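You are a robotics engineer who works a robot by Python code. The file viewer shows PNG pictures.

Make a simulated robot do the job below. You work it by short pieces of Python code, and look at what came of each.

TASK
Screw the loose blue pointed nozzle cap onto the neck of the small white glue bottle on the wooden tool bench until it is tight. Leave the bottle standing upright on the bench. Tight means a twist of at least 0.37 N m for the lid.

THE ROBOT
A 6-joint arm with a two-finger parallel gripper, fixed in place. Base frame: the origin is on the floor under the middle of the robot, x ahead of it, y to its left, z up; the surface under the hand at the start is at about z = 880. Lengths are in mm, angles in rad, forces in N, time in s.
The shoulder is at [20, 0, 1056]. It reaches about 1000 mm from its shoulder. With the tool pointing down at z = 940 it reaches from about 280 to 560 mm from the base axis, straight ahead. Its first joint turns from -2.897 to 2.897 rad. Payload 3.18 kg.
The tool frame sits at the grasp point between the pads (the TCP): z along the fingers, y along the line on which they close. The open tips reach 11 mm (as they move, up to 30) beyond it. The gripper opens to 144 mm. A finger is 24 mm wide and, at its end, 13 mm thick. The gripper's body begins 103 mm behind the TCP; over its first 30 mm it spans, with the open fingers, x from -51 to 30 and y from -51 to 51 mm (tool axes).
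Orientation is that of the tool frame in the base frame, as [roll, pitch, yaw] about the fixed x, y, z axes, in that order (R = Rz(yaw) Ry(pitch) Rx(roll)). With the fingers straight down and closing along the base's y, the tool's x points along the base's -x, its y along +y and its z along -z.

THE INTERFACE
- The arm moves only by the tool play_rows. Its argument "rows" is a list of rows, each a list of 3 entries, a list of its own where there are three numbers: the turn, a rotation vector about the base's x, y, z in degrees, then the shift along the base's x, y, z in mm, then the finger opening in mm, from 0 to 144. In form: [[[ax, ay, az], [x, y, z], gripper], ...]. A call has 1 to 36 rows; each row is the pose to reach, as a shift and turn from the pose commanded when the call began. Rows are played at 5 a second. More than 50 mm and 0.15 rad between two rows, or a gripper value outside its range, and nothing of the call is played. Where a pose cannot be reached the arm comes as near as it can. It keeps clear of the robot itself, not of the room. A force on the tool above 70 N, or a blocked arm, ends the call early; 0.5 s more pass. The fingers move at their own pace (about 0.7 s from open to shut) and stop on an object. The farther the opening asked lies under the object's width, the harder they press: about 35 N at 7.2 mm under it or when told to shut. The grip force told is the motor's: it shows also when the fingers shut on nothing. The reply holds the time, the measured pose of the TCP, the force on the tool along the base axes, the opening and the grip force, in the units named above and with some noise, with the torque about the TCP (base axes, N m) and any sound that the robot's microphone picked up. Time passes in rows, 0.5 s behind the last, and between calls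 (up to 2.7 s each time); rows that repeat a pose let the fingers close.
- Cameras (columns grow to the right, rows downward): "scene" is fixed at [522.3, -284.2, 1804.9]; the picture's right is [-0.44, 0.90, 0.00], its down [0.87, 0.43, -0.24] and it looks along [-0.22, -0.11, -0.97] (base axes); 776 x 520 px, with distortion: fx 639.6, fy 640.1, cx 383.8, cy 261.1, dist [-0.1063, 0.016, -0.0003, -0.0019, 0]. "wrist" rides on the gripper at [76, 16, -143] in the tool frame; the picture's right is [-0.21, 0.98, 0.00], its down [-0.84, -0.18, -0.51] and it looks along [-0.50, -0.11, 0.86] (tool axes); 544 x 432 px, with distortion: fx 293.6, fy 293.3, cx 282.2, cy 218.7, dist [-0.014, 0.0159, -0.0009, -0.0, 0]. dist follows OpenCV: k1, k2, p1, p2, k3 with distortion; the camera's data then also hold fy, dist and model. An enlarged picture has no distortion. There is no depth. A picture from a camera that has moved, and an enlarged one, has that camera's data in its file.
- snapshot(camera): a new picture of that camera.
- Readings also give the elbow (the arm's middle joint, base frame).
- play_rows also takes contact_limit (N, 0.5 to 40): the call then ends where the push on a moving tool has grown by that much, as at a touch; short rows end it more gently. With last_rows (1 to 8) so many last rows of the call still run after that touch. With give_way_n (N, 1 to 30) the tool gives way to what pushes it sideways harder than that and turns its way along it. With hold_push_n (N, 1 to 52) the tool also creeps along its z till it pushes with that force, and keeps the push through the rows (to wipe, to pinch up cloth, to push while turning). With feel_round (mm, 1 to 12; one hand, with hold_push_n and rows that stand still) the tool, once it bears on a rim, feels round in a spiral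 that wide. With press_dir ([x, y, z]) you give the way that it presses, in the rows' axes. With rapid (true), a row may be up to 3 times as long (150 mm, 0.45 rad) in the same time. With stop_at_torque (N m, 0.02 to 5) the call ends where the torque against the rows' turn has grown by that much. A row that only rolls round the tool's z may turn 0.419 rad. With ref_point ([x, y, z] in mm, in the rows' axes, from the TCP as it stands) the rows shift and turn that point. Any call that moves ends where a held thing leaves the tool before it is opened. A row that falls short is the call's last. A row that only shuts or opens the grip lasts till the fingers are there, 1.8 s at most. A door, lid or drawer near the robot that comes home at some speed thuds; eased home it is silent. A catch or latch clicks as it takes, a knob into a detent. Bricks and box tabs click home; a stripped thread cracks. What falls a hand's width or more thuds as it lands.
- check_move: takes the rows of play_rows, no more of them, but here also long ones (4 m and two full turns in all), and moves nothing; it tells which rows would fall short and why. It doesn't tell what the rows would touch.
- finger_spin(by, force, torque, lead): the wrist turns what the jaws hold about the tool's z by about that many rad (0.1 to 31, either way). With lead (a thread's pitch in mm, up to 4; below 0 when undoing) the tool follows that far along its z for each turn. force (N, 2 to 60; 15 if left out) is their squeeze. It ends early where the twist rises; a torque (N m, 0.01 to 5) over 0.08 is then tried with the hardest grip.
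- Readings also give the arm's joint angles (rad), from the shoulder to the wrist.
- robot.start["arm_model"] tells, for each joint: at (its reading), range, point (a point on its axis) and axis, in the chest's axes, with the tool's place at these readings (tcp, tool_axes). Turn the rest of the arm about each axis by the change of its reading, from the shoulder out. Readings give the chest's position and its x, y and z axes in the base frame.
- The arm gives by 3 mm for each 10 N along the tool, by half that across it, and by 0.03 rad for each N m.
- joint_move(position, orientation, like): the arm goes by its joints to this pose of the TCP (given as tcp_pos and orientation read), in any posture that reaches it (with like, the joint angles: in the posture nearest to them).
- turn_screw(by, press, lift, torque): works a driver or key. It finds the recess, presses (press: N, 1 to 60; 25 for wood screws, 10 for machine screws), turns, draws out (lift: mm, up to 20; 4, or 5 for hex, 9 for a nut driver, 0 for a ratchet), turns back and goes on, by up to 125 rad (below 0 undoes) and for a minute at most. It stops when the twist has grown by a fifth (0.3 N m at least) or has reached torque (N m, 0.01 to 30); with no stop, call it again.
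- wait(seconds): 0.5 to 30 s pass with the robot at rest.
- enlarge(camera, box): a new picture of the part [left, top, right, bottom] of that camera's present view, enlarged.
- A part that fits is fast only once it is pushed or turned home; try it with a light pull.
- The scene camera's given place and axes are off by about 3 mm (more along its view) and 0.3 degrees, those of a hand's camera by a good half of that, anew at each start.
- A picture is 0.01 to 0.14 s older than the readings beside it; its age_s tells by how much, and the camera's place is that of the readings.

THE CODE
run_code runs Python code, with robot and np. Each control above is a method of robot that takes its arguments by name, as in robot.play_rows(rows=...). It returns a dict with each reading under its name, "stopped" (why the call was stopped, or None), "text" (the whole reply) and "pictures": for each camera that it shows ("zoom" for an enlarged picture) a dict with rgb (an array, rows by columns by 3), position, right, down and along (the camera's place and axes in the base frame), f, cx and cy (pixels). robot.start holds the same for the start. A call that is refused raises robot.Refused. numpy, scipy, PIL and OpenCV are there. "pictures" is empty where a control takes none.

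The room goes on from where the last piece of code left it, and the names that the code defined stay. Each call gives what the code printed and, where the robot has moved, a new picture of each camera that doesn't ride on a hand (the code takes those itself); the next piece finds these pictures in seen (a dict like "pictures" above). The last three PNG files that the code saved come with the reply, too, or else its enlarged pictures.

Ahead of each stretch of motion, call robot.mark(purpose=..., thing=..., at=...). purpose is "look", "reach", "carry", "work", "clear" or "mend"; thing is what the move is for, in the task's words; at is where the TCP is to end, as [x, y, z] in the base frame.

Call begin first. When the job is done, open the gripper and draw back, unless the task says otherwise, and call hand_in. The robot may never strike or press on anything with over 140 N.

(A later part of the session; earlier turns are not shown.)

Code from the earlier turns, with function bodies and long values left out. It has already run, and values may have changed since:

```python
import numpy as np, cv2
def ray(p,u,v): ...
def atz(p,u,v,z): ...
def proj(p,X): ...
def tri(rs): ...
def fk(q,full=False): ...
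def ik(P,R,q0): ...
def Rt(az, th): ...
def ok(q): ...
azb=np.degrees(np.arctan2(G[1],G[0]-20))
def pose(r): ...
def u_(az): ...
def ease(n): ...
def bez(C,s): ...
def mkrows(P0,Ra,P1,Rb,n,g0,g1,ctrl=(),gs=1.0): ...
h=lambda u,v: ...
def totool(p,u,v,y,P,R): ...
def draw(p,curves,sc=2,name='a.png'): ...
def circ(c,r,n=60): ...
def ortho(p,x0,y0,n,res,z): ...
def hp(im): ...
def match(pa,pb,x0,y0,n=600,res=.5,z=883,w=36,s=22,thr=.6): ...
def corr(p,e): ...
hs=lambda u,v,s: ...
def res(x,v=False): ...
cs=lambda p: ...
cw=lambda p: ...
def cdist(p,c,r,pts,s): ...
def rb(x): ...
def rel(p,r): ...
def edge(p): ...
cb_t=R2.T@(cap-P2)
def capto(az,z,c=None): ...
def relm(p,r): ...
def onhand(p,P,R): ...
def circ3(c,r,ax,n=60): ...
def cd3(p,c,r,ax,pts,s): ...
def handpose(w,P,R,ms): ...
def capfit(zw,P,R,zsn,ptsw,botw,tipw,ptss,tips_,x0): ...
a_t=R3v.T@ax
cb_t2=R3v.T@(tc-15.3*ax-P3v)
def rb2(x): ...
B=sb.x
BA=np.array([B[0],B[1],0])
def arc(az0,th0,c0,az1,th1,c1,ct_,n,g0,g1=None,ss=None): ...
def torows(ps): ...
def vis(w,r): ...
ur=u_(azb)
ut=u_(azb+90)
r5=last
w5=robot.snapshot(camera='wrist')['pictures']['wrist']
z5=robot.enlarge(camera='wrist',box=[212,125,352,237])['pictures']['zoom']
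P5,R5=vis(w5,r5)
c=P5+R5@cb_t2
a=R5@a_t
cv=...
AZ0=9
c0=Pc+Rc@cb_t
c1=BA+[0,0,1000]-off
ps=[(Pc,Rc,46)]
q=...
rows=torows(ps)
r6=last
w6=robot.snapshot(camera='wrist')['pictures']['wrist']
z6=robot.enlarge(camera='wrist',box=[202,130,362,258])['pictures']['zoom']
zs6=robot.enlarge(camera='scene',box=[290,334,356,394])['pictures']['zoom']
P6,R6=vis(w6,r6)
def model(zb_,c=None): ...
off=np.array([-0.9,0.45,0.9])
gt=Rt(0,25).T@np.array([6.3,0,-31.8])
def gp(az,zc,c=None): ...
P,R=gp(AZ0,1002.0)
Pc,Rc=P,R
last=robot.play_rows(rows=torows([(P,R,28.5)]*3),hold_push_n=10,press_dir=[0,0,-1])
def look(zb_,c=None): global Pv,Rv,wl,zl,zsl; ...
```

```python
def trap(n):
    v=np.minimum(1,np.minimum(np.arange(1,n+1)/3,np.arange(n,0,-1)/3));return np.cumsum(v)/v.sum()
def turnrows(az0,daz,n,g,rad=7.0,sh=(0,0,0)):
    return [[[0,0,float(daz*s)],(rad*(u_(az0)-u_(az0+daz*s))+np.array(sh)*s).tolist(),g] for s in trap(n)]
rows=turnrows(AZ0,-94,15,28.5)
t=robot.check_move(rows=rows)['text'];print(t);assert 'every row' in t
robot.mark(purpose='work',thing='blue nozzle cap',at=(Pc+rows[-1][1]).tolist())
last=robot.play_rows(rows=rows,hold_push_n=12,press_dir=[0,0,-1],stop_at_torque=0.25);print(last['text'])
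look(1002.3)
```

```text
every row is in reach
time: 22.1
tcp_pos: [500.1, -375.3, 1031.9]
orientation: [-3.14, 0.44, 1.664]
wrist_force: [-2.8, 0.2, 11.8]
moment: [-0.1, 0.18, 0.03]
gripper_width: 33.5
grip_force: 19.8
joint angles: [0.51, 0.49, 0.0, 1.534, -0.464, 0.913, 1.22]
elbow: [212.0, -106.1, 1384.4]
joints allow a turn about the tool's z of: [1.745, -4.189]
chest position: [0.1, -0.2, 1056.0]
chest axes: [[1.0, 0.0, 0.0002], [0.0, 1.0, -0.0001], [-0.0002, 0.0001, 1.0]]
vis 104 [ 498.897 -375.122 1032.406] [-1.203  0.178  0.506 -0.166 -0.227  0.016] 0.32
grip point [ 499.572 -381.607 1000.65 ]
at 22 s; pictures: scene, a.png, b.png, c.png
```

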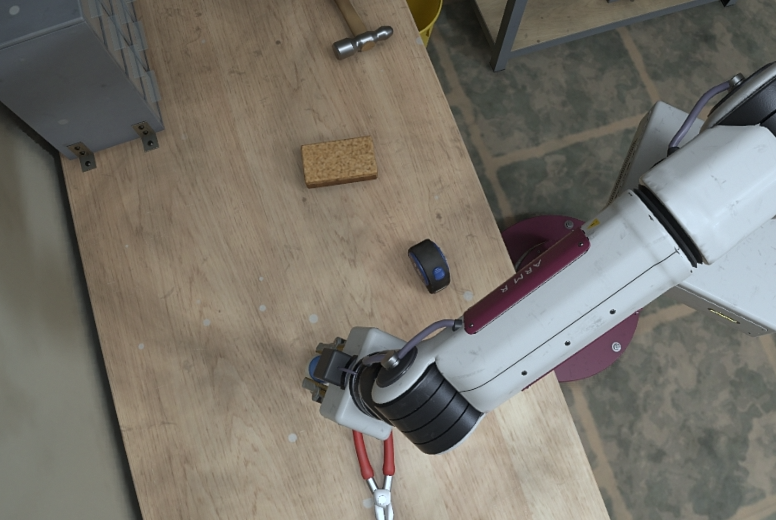

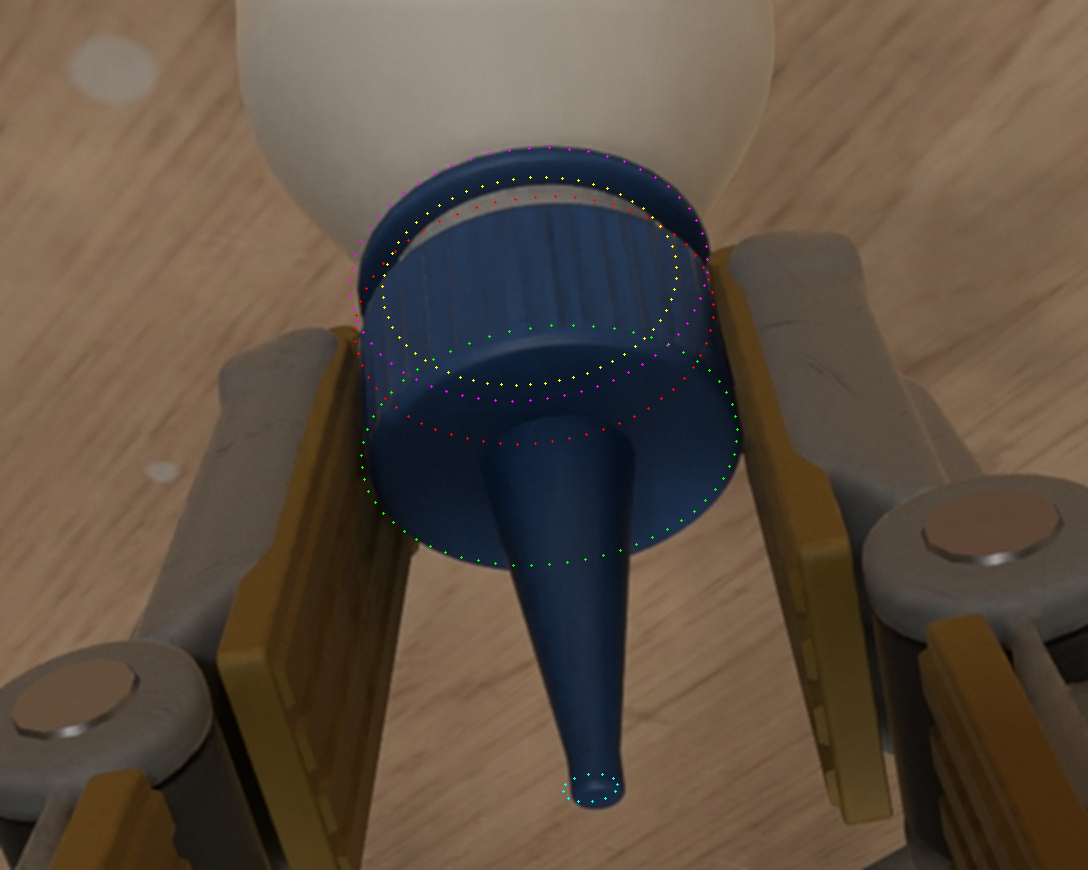

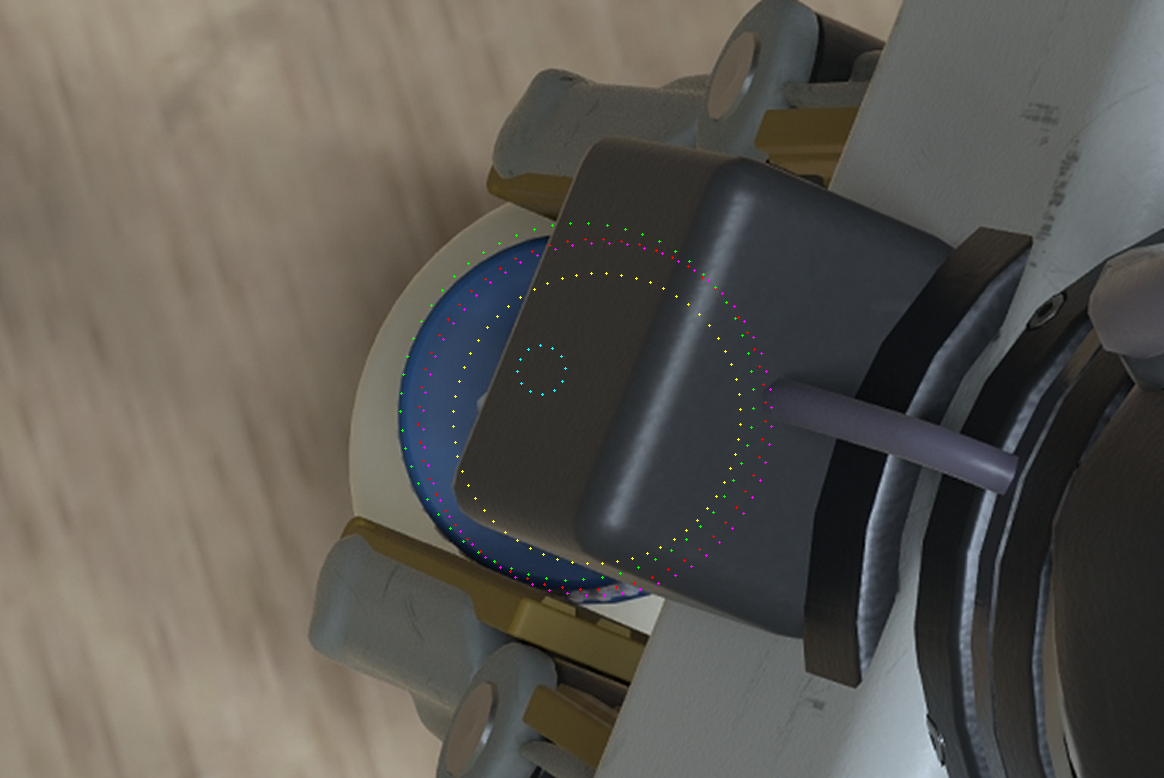

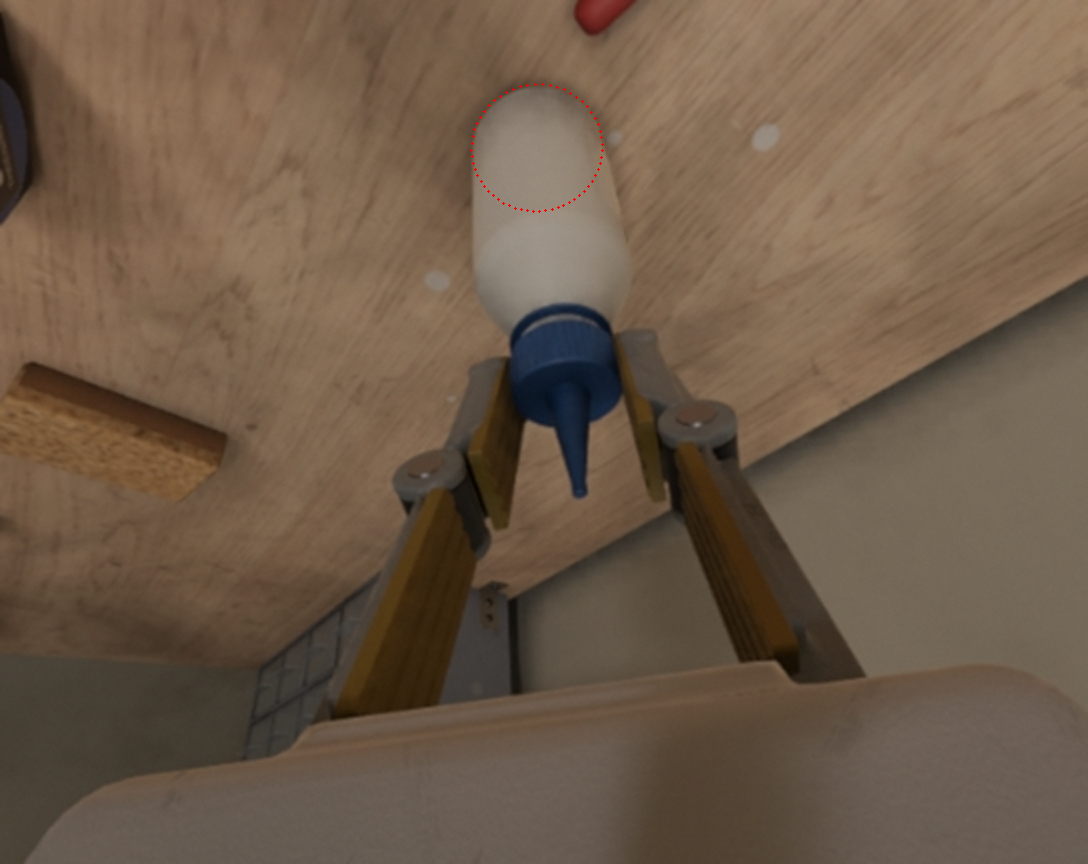

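```python
def backrows(az0,daz,n,lift0,sh,g=46):
    rows=[[[0,0,0],[0,0,lift0],g]]
    for r in turnrows(az0,daz,n,g,sh=sh):
        r[1][2]+=lift0;rows.append(r)
    return rows
rows=backrows(AZ0-94,94,14,1.5,(-0.2,0,1.0))
robot.mark(purpose='work',thing='blue nozzle cap',at=(np.array(last['tcp_pos'])+rows[-1][1]).tolist())
last=robot.play_rows(rows=rows);print(last['text'])
look(1002.2)
```

```text
time: 25.7
tcp_pos: [493.3, -381.2, 1029.7]
orientation: [-3.136, 0.435, -2.983]
wrist_force: [-0.4, -0.1, 0.1]
moment: [-0.02, -0.04, 0.04]
gripper_width: 45.3
grip_force: 0.2
joint angles: [0.833, 0.494, 0.0, 1.534, 0.457, 0.913, -1.237]
elbow: [167.2, -163.7, 1382.8]
joints allow a turn about the tool's z of: [4.189, -1.745]
chest position: [0.3, -0.3, 1056.0]
chest axes: [[1.0, 0.0, 0.0], [0.0, 1.0, 0.0], [0.0, 0.0, 1.0]]
vis 125 [ 492.033 -381.857 1029.049] [-1.267 -0.657 -0.651  0.129 -0.056  0.079] 0.26
grip point [ 498.269 -380.963  997.249]
at 26 s; pictures: scene, a.png, b.png, c.png
```

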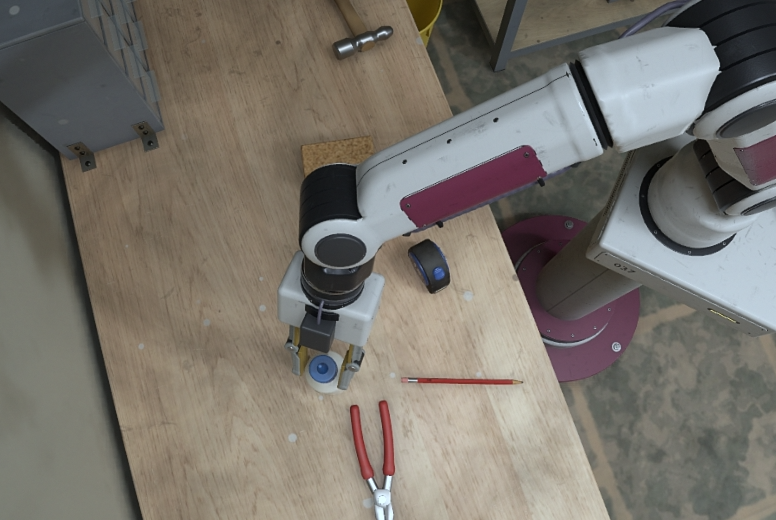

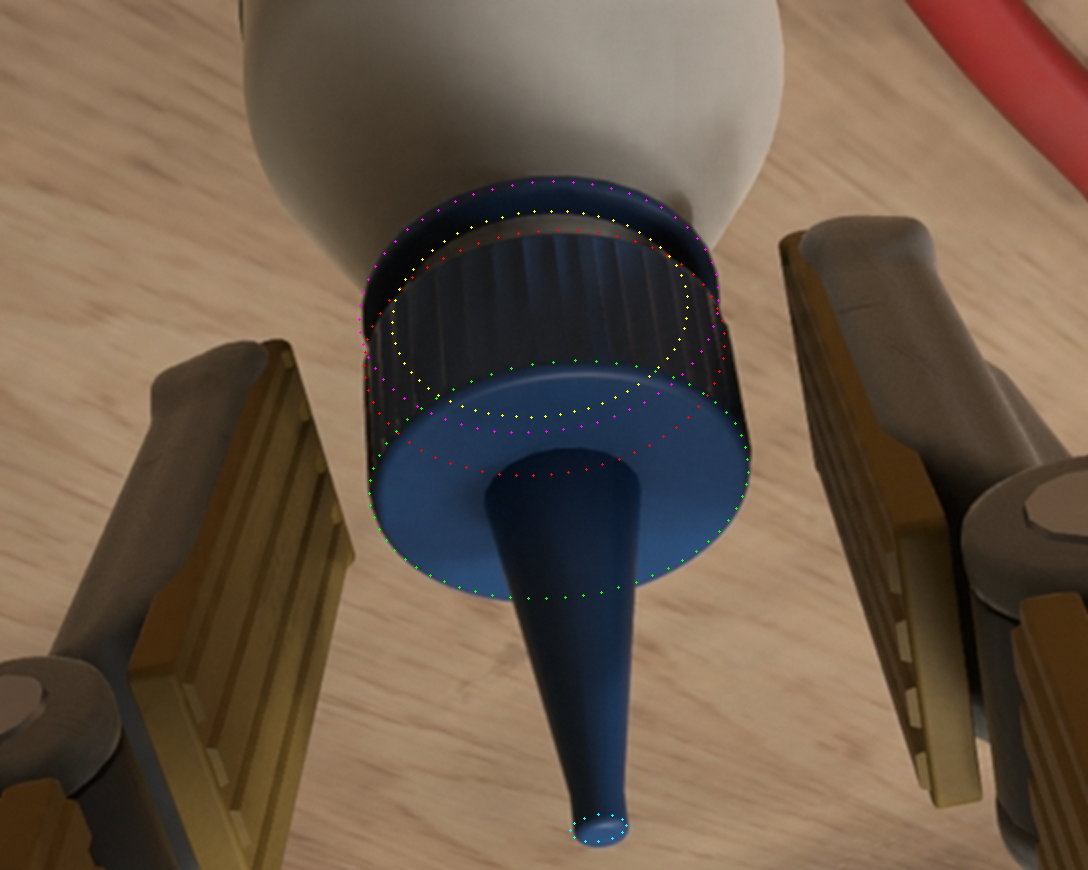

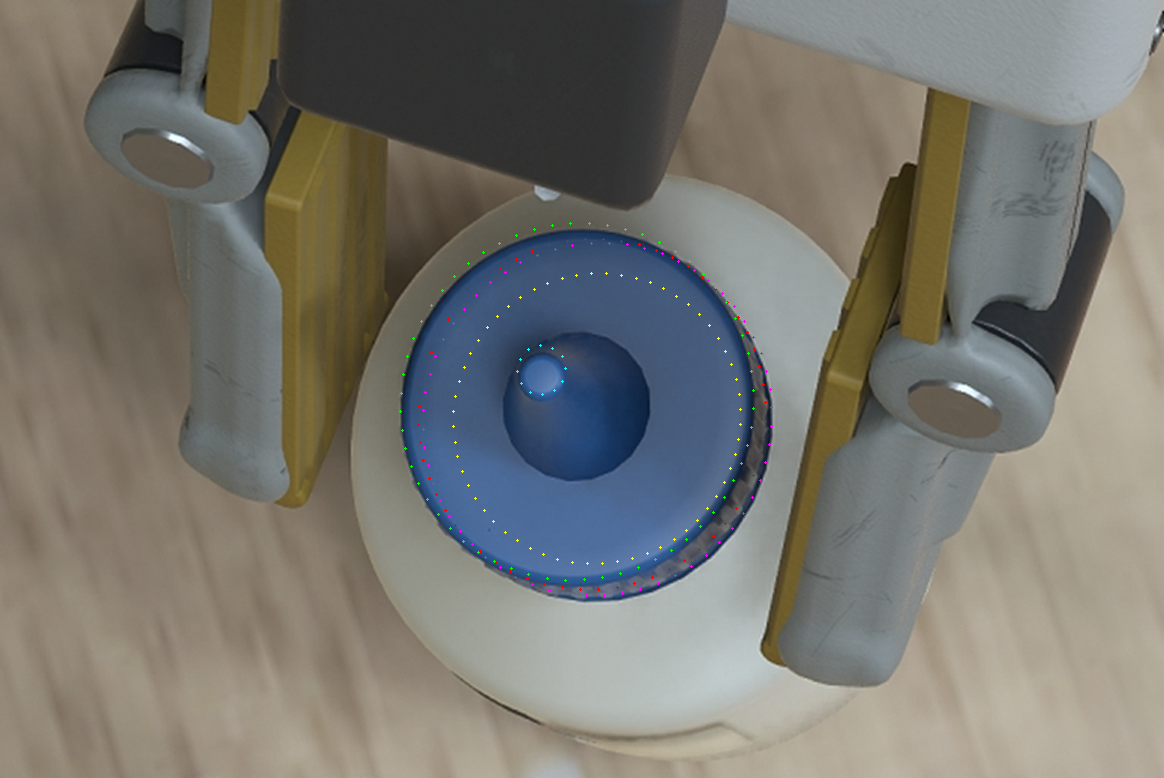

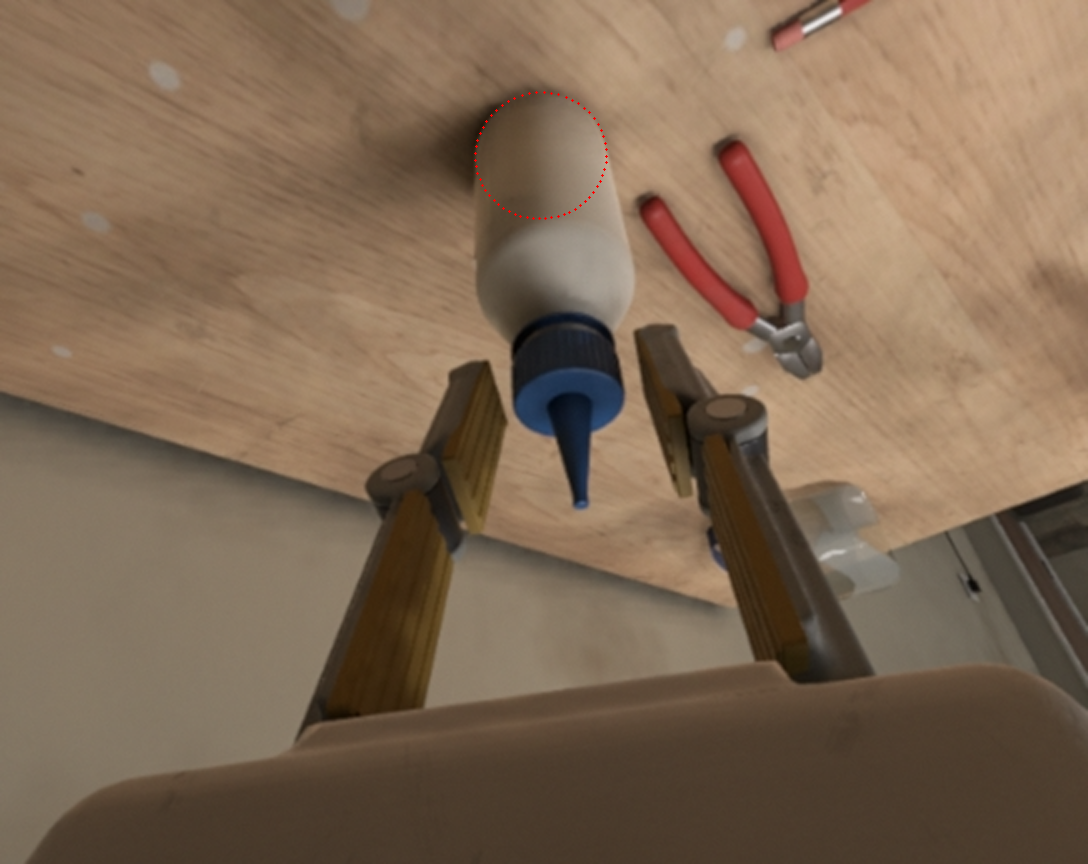

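```python
BA=np.array([499.3,-380.8,0])
sh=[0.9,0.0,4.6]
robot.mark(purpose='work',thing='blue nozzle cap',at=[499.5,-374.5,1031.5])
last=robot.play_rows(rows=[[[0,0,0],sh,42],[[0,0,0],sh,28.5]]);print(last['tcp_pos'],last['wrist_force'],last['gripper_width'],last['grip_force'])
assert abs(last['gripper_width']-33.5)<.5
rows=[[[0,0,0],[0,0,0],28.5]]*2+turnrows(AZ0,-95,15,28.5,rad=6.6,sh=(-0.6,0,0))
last=robot.play_rows(rows=rows,hold_push_n=12,press_dir=[0,0,-1],stop_at_torque=0.2);print(last['text'])
look(1001.2)
```

```text
[493.8, -383.2, 1032.6] [-0.3, 0.2, -0.3] 33.6 20.4
time: 30.4
tcp_pos: [500.9, -375.7, 1031.8]
orientation: [-3.139, 0.447, 1.646]
wrist_force: [-0.7, -0.9, 13.1]
moment: [-0.14, 0.06, 0.02]
gripper_width: 33.6
grip_force: 19.7
joint angles: [0.506, 0.494, 0.0, 1.532, -0.473, 0.916, 1.243]
elbow: [212.3, -106.1, 1382.0]
joints allow a turn about the tool's z of: [1.745, -4.189]
chest position: [0.1, -0.2, 1056.0]
chest axes: [[1.0, 0.0, 0.0002], [0.0, 1.0, -0.0001], [-0.0002, 0.0001, 1.0]]
vis 106 [ 499.146 -375.24  1031.376] [-1.754  0.46  -0.424 -0.042 -0.247  0.119] 0.35
grip point [ 499.714 -381.889  999.652]
at 30 s; pictures: scene, a.png, b.png, c.png
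```

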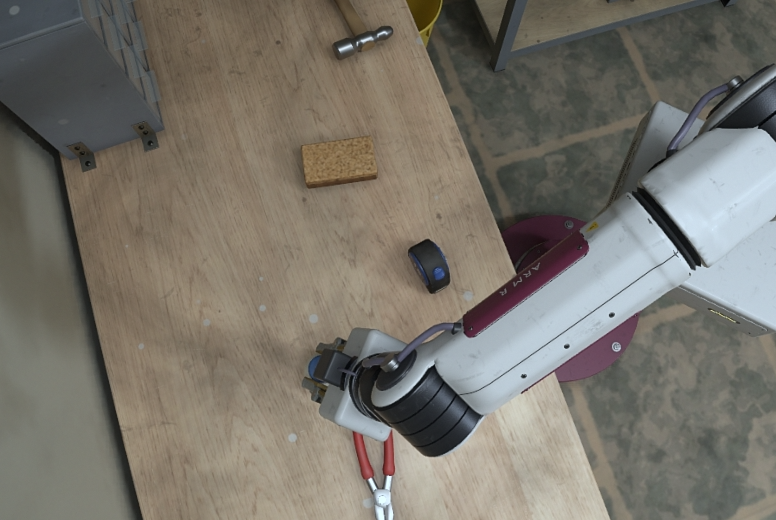

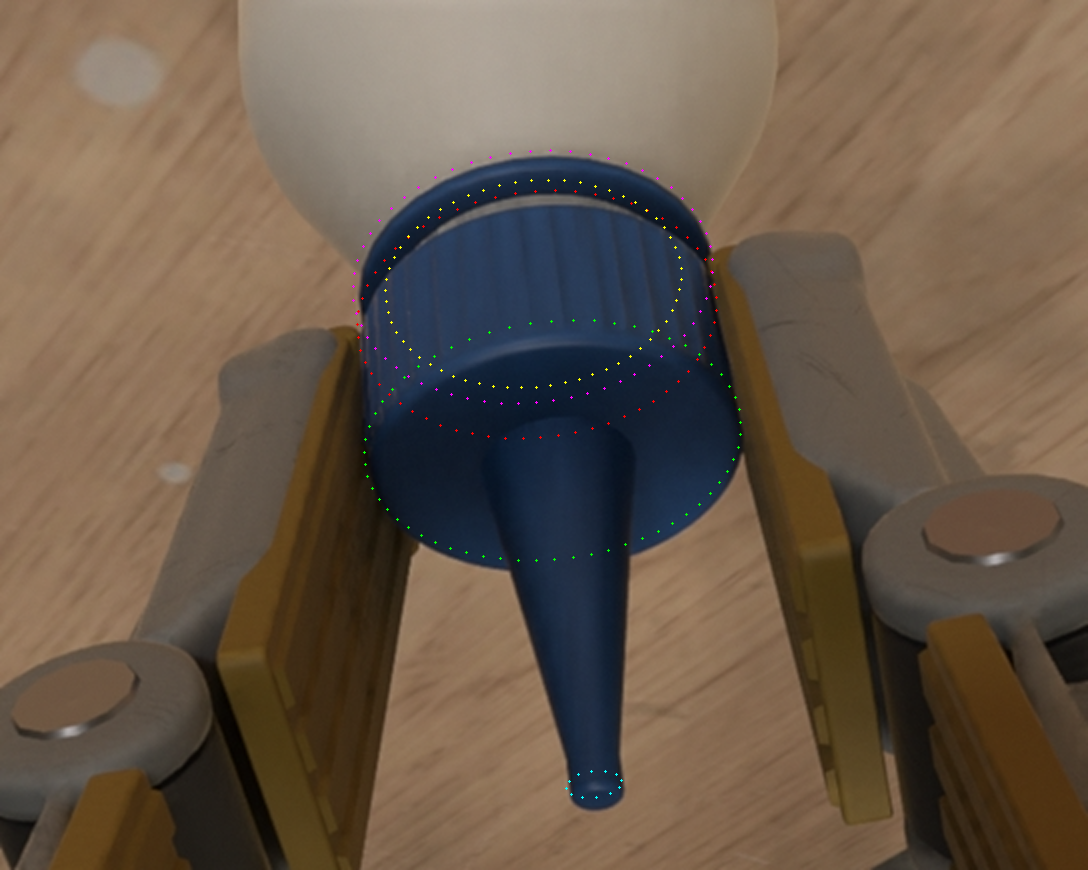

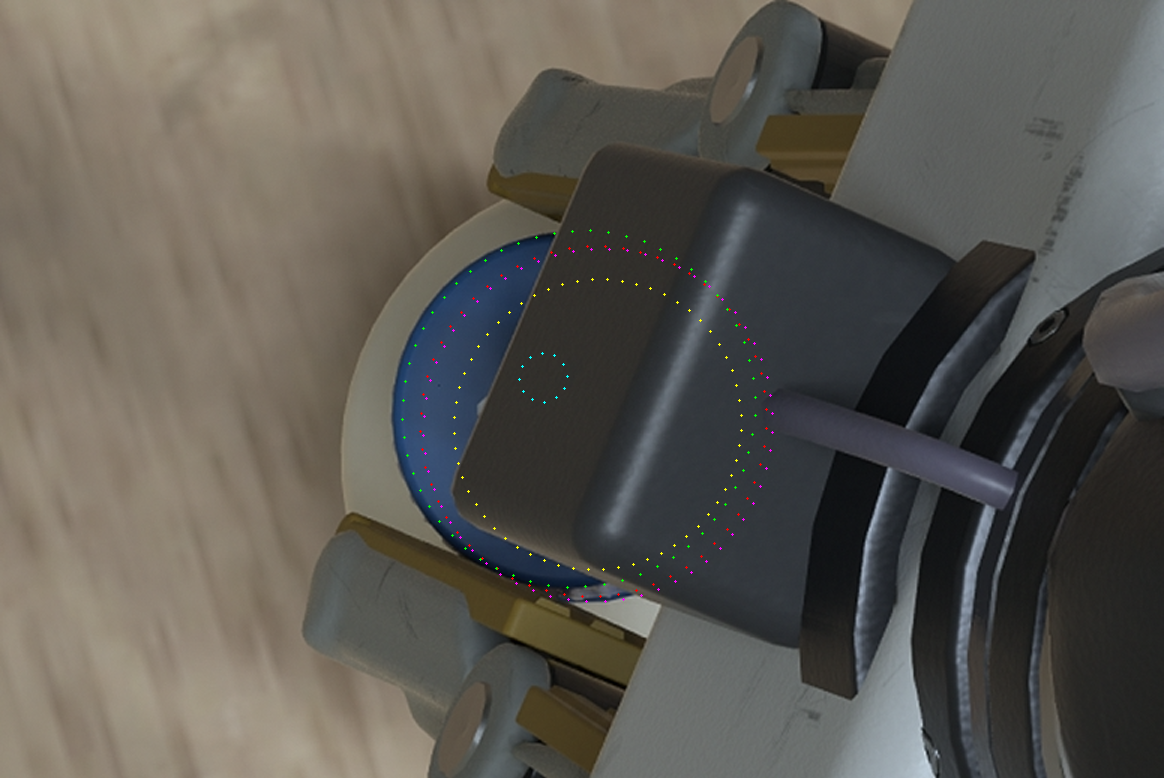

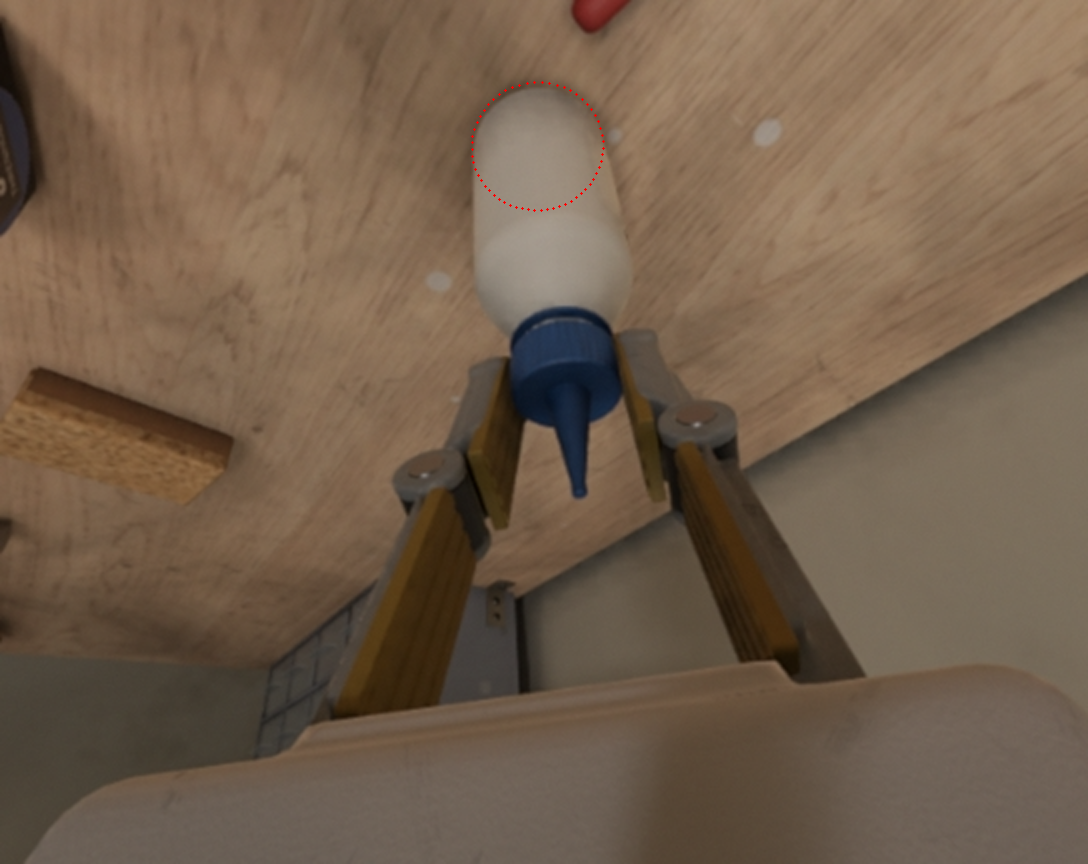

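```python
def backrows(az0,daz,n,lift0,sh,g=46,rad=6.6):
    rows=[[[0,0,0],[0,0,lift0],g]]
    for r in turnrows(az0,daz,n,g,rad=rad,sh=sh):
        r[1][2]+=lift0;rows.append(r)
    return rows
rows=backrows(AZ0-95,95,14,4.5,(0.8,-0.7,2.3))
robot.mark(purpose='work',thing='blue nozzle cap',at=[493.5,-383,1032])
last=robot.play_rows(rows=rows);print(last['text'])
BA=np.array([499.6,-381.7,0])
look(1001.2)
```

```text
time: 33.8
tcp_pos: [493.5, -383.8, 1031.9]
orientation: [-3.139, 0.433, -2.983]
wrist_force: [0.1, -0.3, 0.1]
moment: [0.01, 0.02, 0.01]
gripper_width: 45.5
grip_force: 0.0
joint angles: [0.836, 0.494, 0.0, 1.524, 0.454, 0.925, -1.234]
elbow: [167.0, -163.0, 1385.9]
joints allow a turn about the tool's z of: [4.189, -1.745]
chest position: [0.3, -0.3, 1056.0]
chest axes: [[1.0, 0.0, 0.0], [0.0, 1.0, 0.0], [0.0, 0.0, 1.0]]
vis 118 [ 491.893 -383.374 1033.203] [-1.607  0.426  1.303  0.054 -0.15   0.006] 0.21
grip point [ 498.105 -382.446 1001.4  ]
at 34 s; pictures: scene, a.png, b.png, c.png
```

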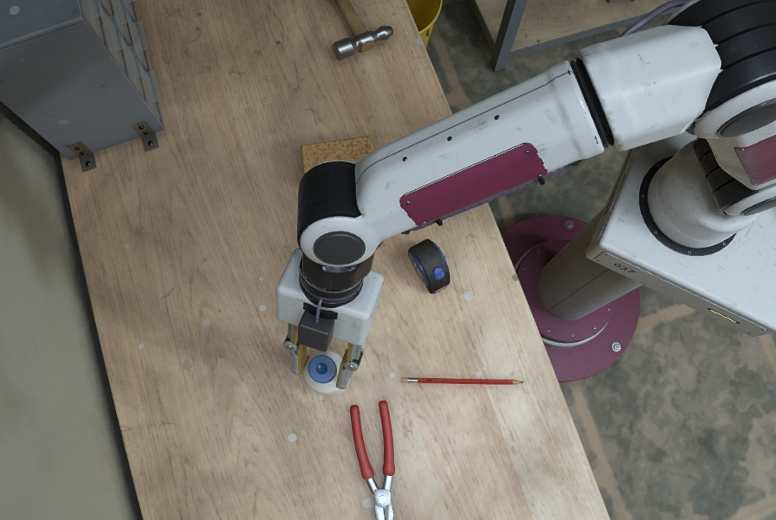

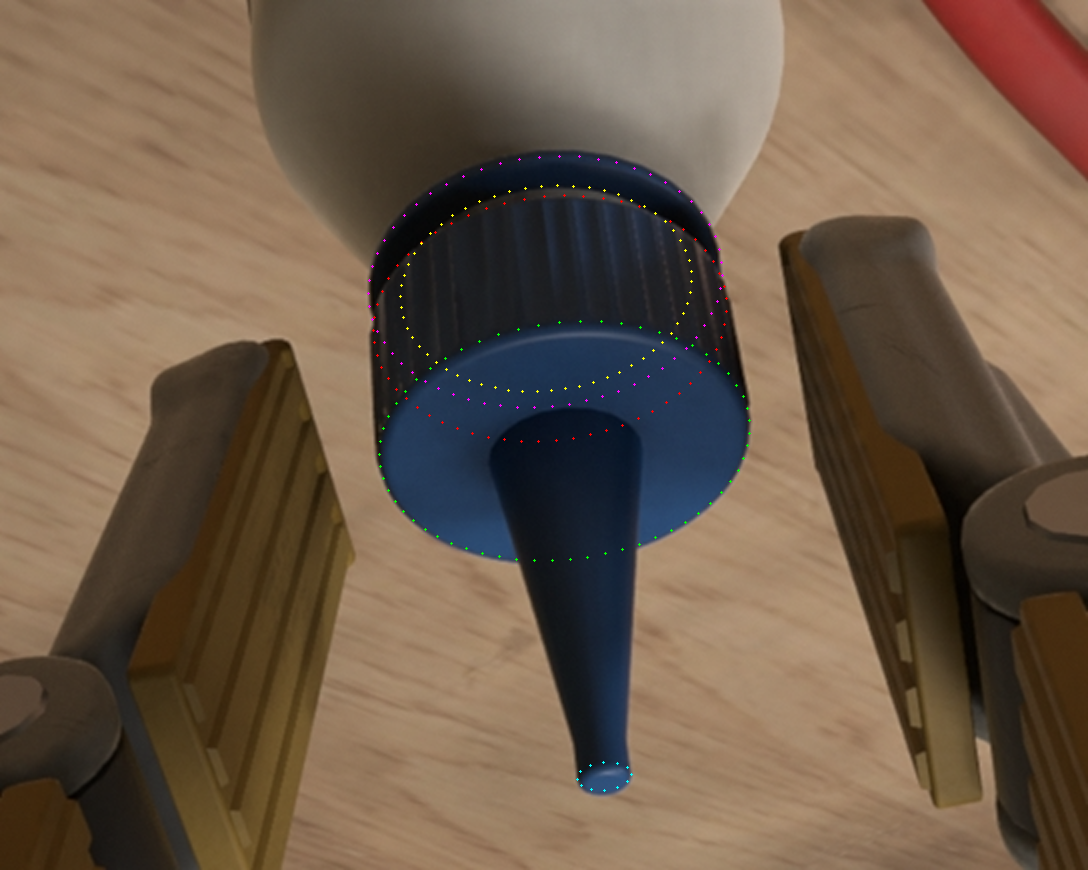

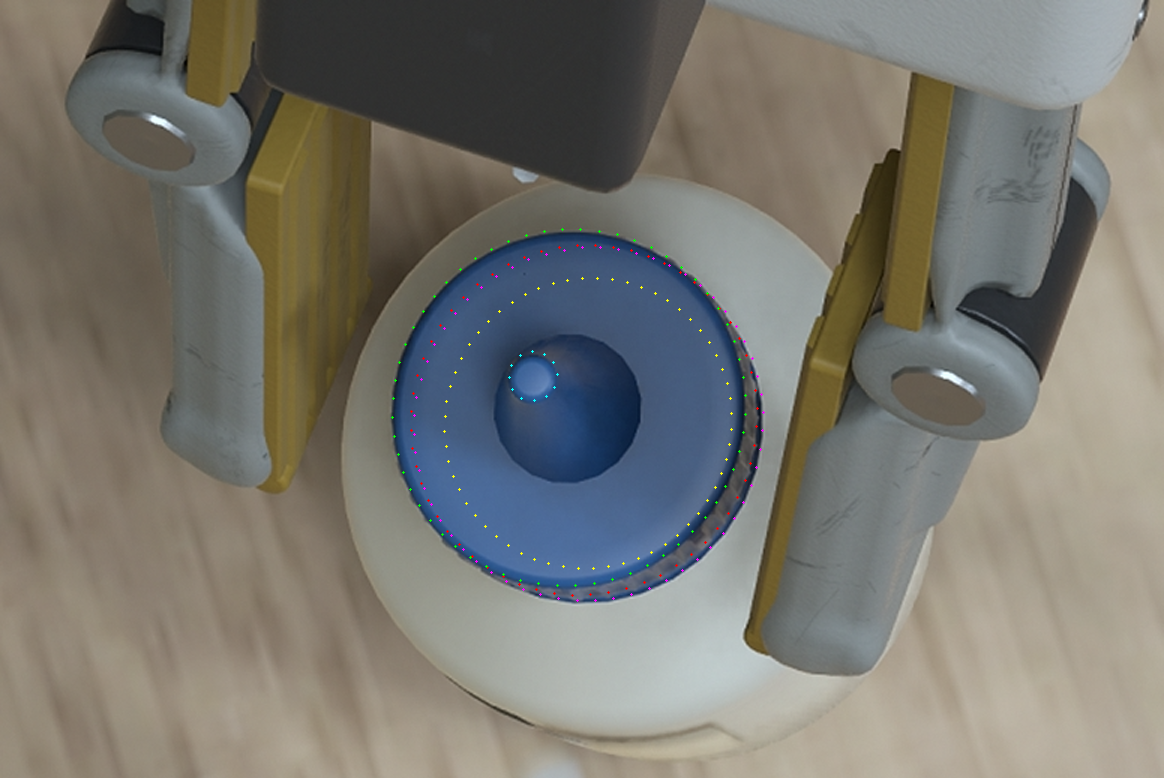

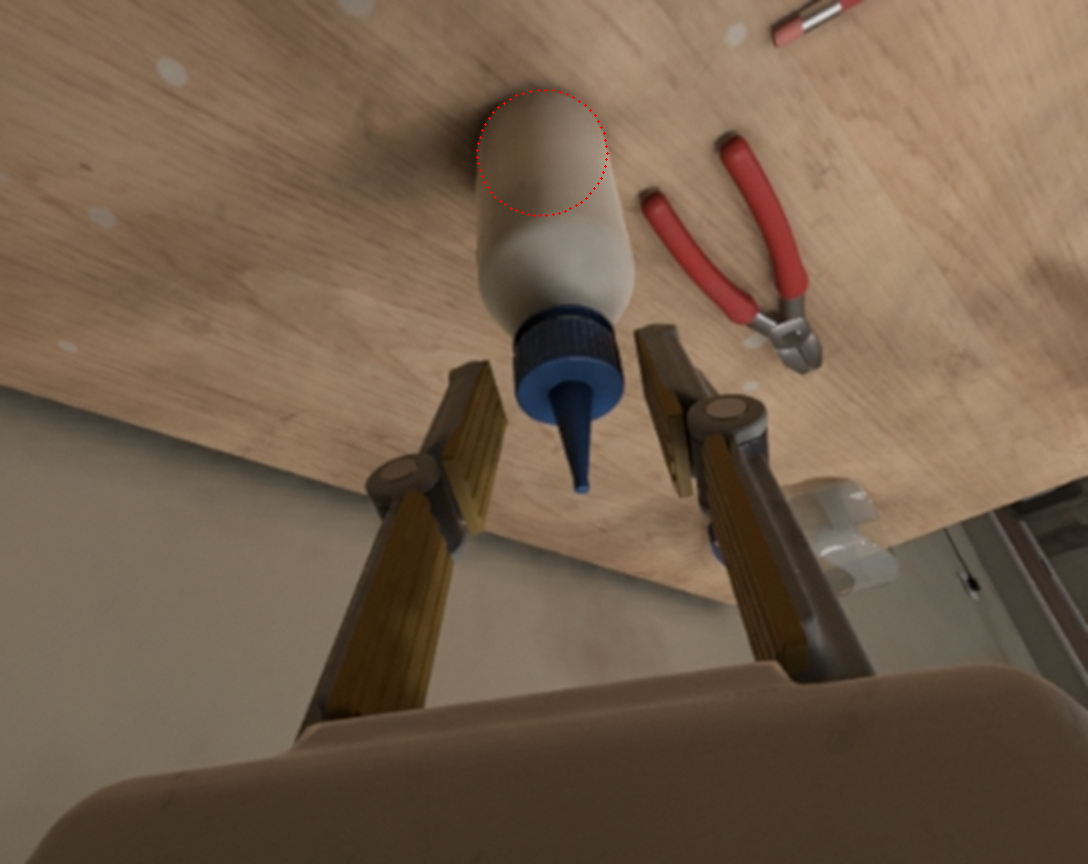

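```python
sh=[1.3,0.7,-0.9]
robot.mark(purpose='work',thing='blue nozzle cap',at=[500,-375.5,1030.5])
last=robot.play_rows(rows=[[[0,0,0],sh,24]]);print(last['tcp_pos'],last['wrist_force'],last['moment'],last['gripper_width'],last['grip_force'])
assert abs(last['gripper_width']-33.3)<.6
rows=[[[0,0,0],[0,0,0],24]]*2+turnrows(AZ0,-95,16,24,rad=6.8,sh=(-0.9,0.6,0))
last=robot.play_rows(rows=rows,hold_push_n=20,press_dir=[0,0,-1],stop_at_torque=0.2);print(last['text'])
look(1000.2)
```

```text
[495.0, -383.7, 1030.8] [-0.2, -0.1, 0.9] [-0.06, 0.01, 0.0] 32.8 29.7
time: 39.1
tcp_pos: [500.8, -375.2, 1031.0]
orientation: [-3.141, 0.447, 1.651]
wrist_force: [-1.2, -0.9, 19.6]
moment: [-0.04, 0.15, 0.15]
gripper_width: 32.8
grip_force: 29.7
joint angles: [0.504, 0.496, 0.0, 1.531, -0.475, 0.915, 1.241]
elbow: [213.0, -106.2, 1384.7]
joints allow a turn about the tool's z of: [1.745, -4.189]
chest position: [0.1, -0.1, 1056.0]
chest axes: [[1.0, 0.0, 0.0003], [0.0, 1.0, -0.0002], [-0.0003, 0.0002, 1.0]]
vis 107 [ 500.12  -375.025 1031.266] [-0.68   0.175  0.266 -0.116 -0.142  0.012] 0.24
grip point [ 500.714 -381.708  999.55 ]
at 39 s; pictures: scene, a.png, b.png, c.png
```

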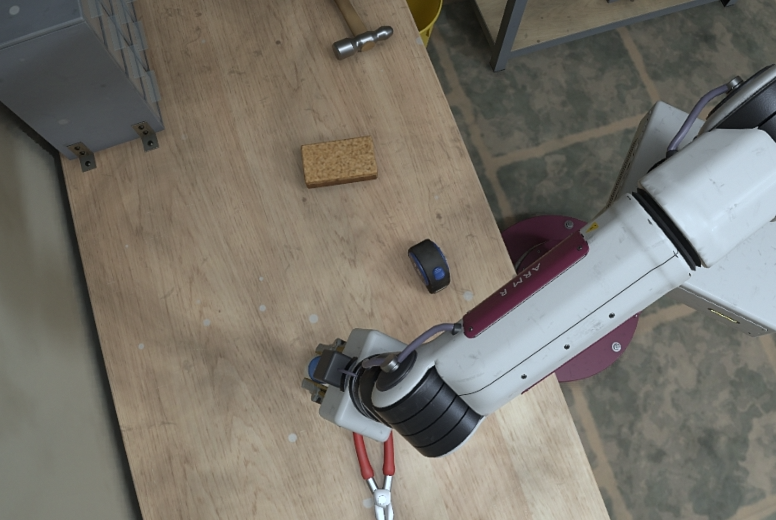

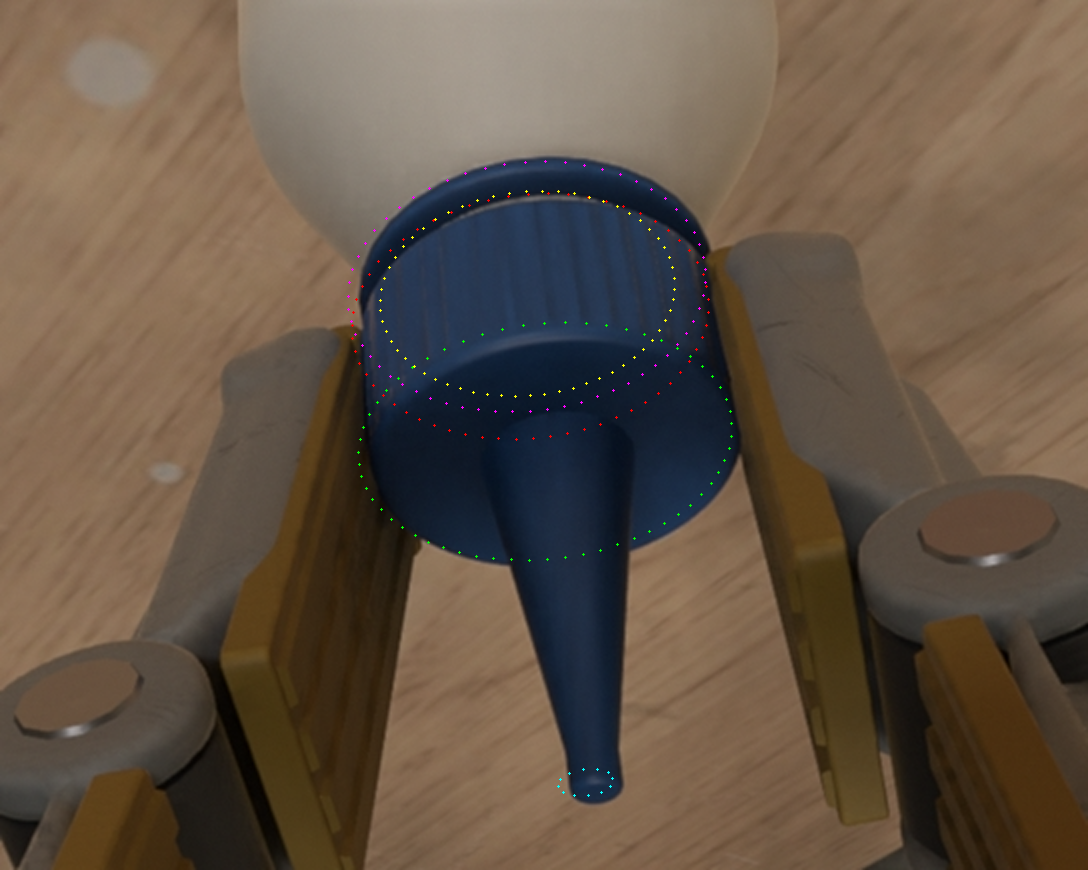

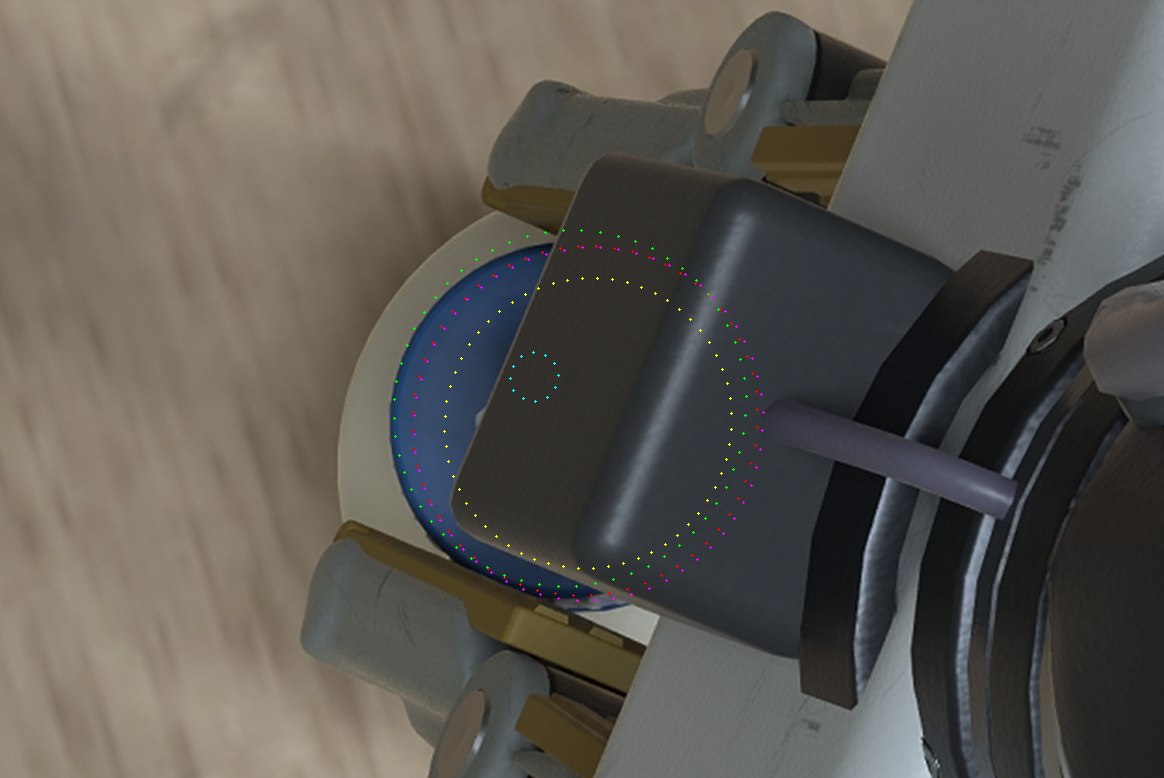

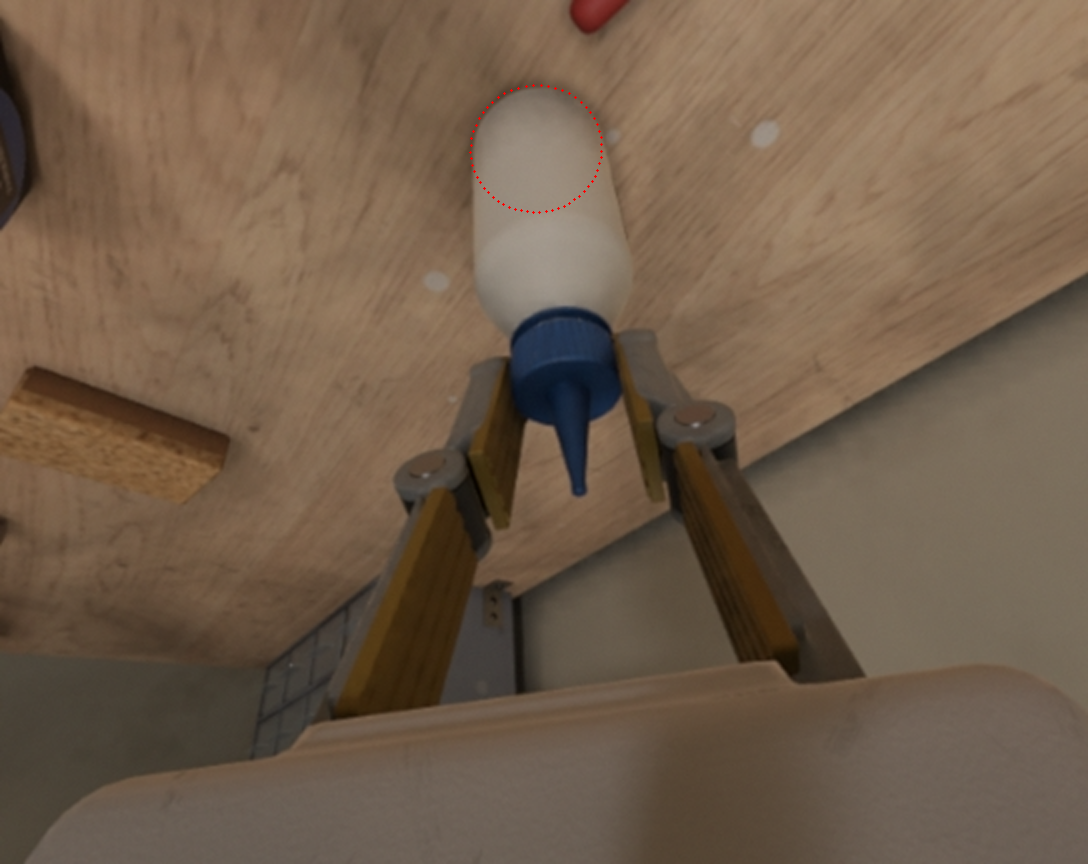

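```python
rows=backrows(AZ0-95,95,14,7,(0.9,-0.6,2.7),rad=6.8)
robot.mark(purpose='work',thing='blue nozzle cap',at=[494.5,-383,1031.5])
last=robot.play_rows(rows=rows);print(last['text'])
BA=np.array([500.5,-381.6,0])
look(1000.2)
```

```text
time: 42.5
tcp_pos: [494.6, -383.7, 1030.2]
orientation: [3.141, 0.439, -2.979]
wrist_force: [-0.2, -1.1, -0.2]
moment: [0.01, 0.01, 0.01]
gripper_width: 46.1
grip_force: 0.0
joint angles: [0.836, 0.499, 0.0, 1.52, 0.463, 0.927, -1.241]
elbow: [169.2, -164.1, 1385.2]
joints allow a turn about the tool's z of: [4.189, -1.745]
chest position: [0.3, -0.3, 1056.0]
chest axes: [[1.0, 0.0, 0.0], [0.0, 1.0, 0.0], [0.0, 0.0, 1.0]]
vis 117 [ 493.23  -383.395 1030.862] [-1.37   0.305  0.662  0.123 -0.044 -0.12 ] 0.19
grip point [ 499.554 -382.289  999.086]
at 43 s; pictures: scene, a.png, b.png, c.png
```

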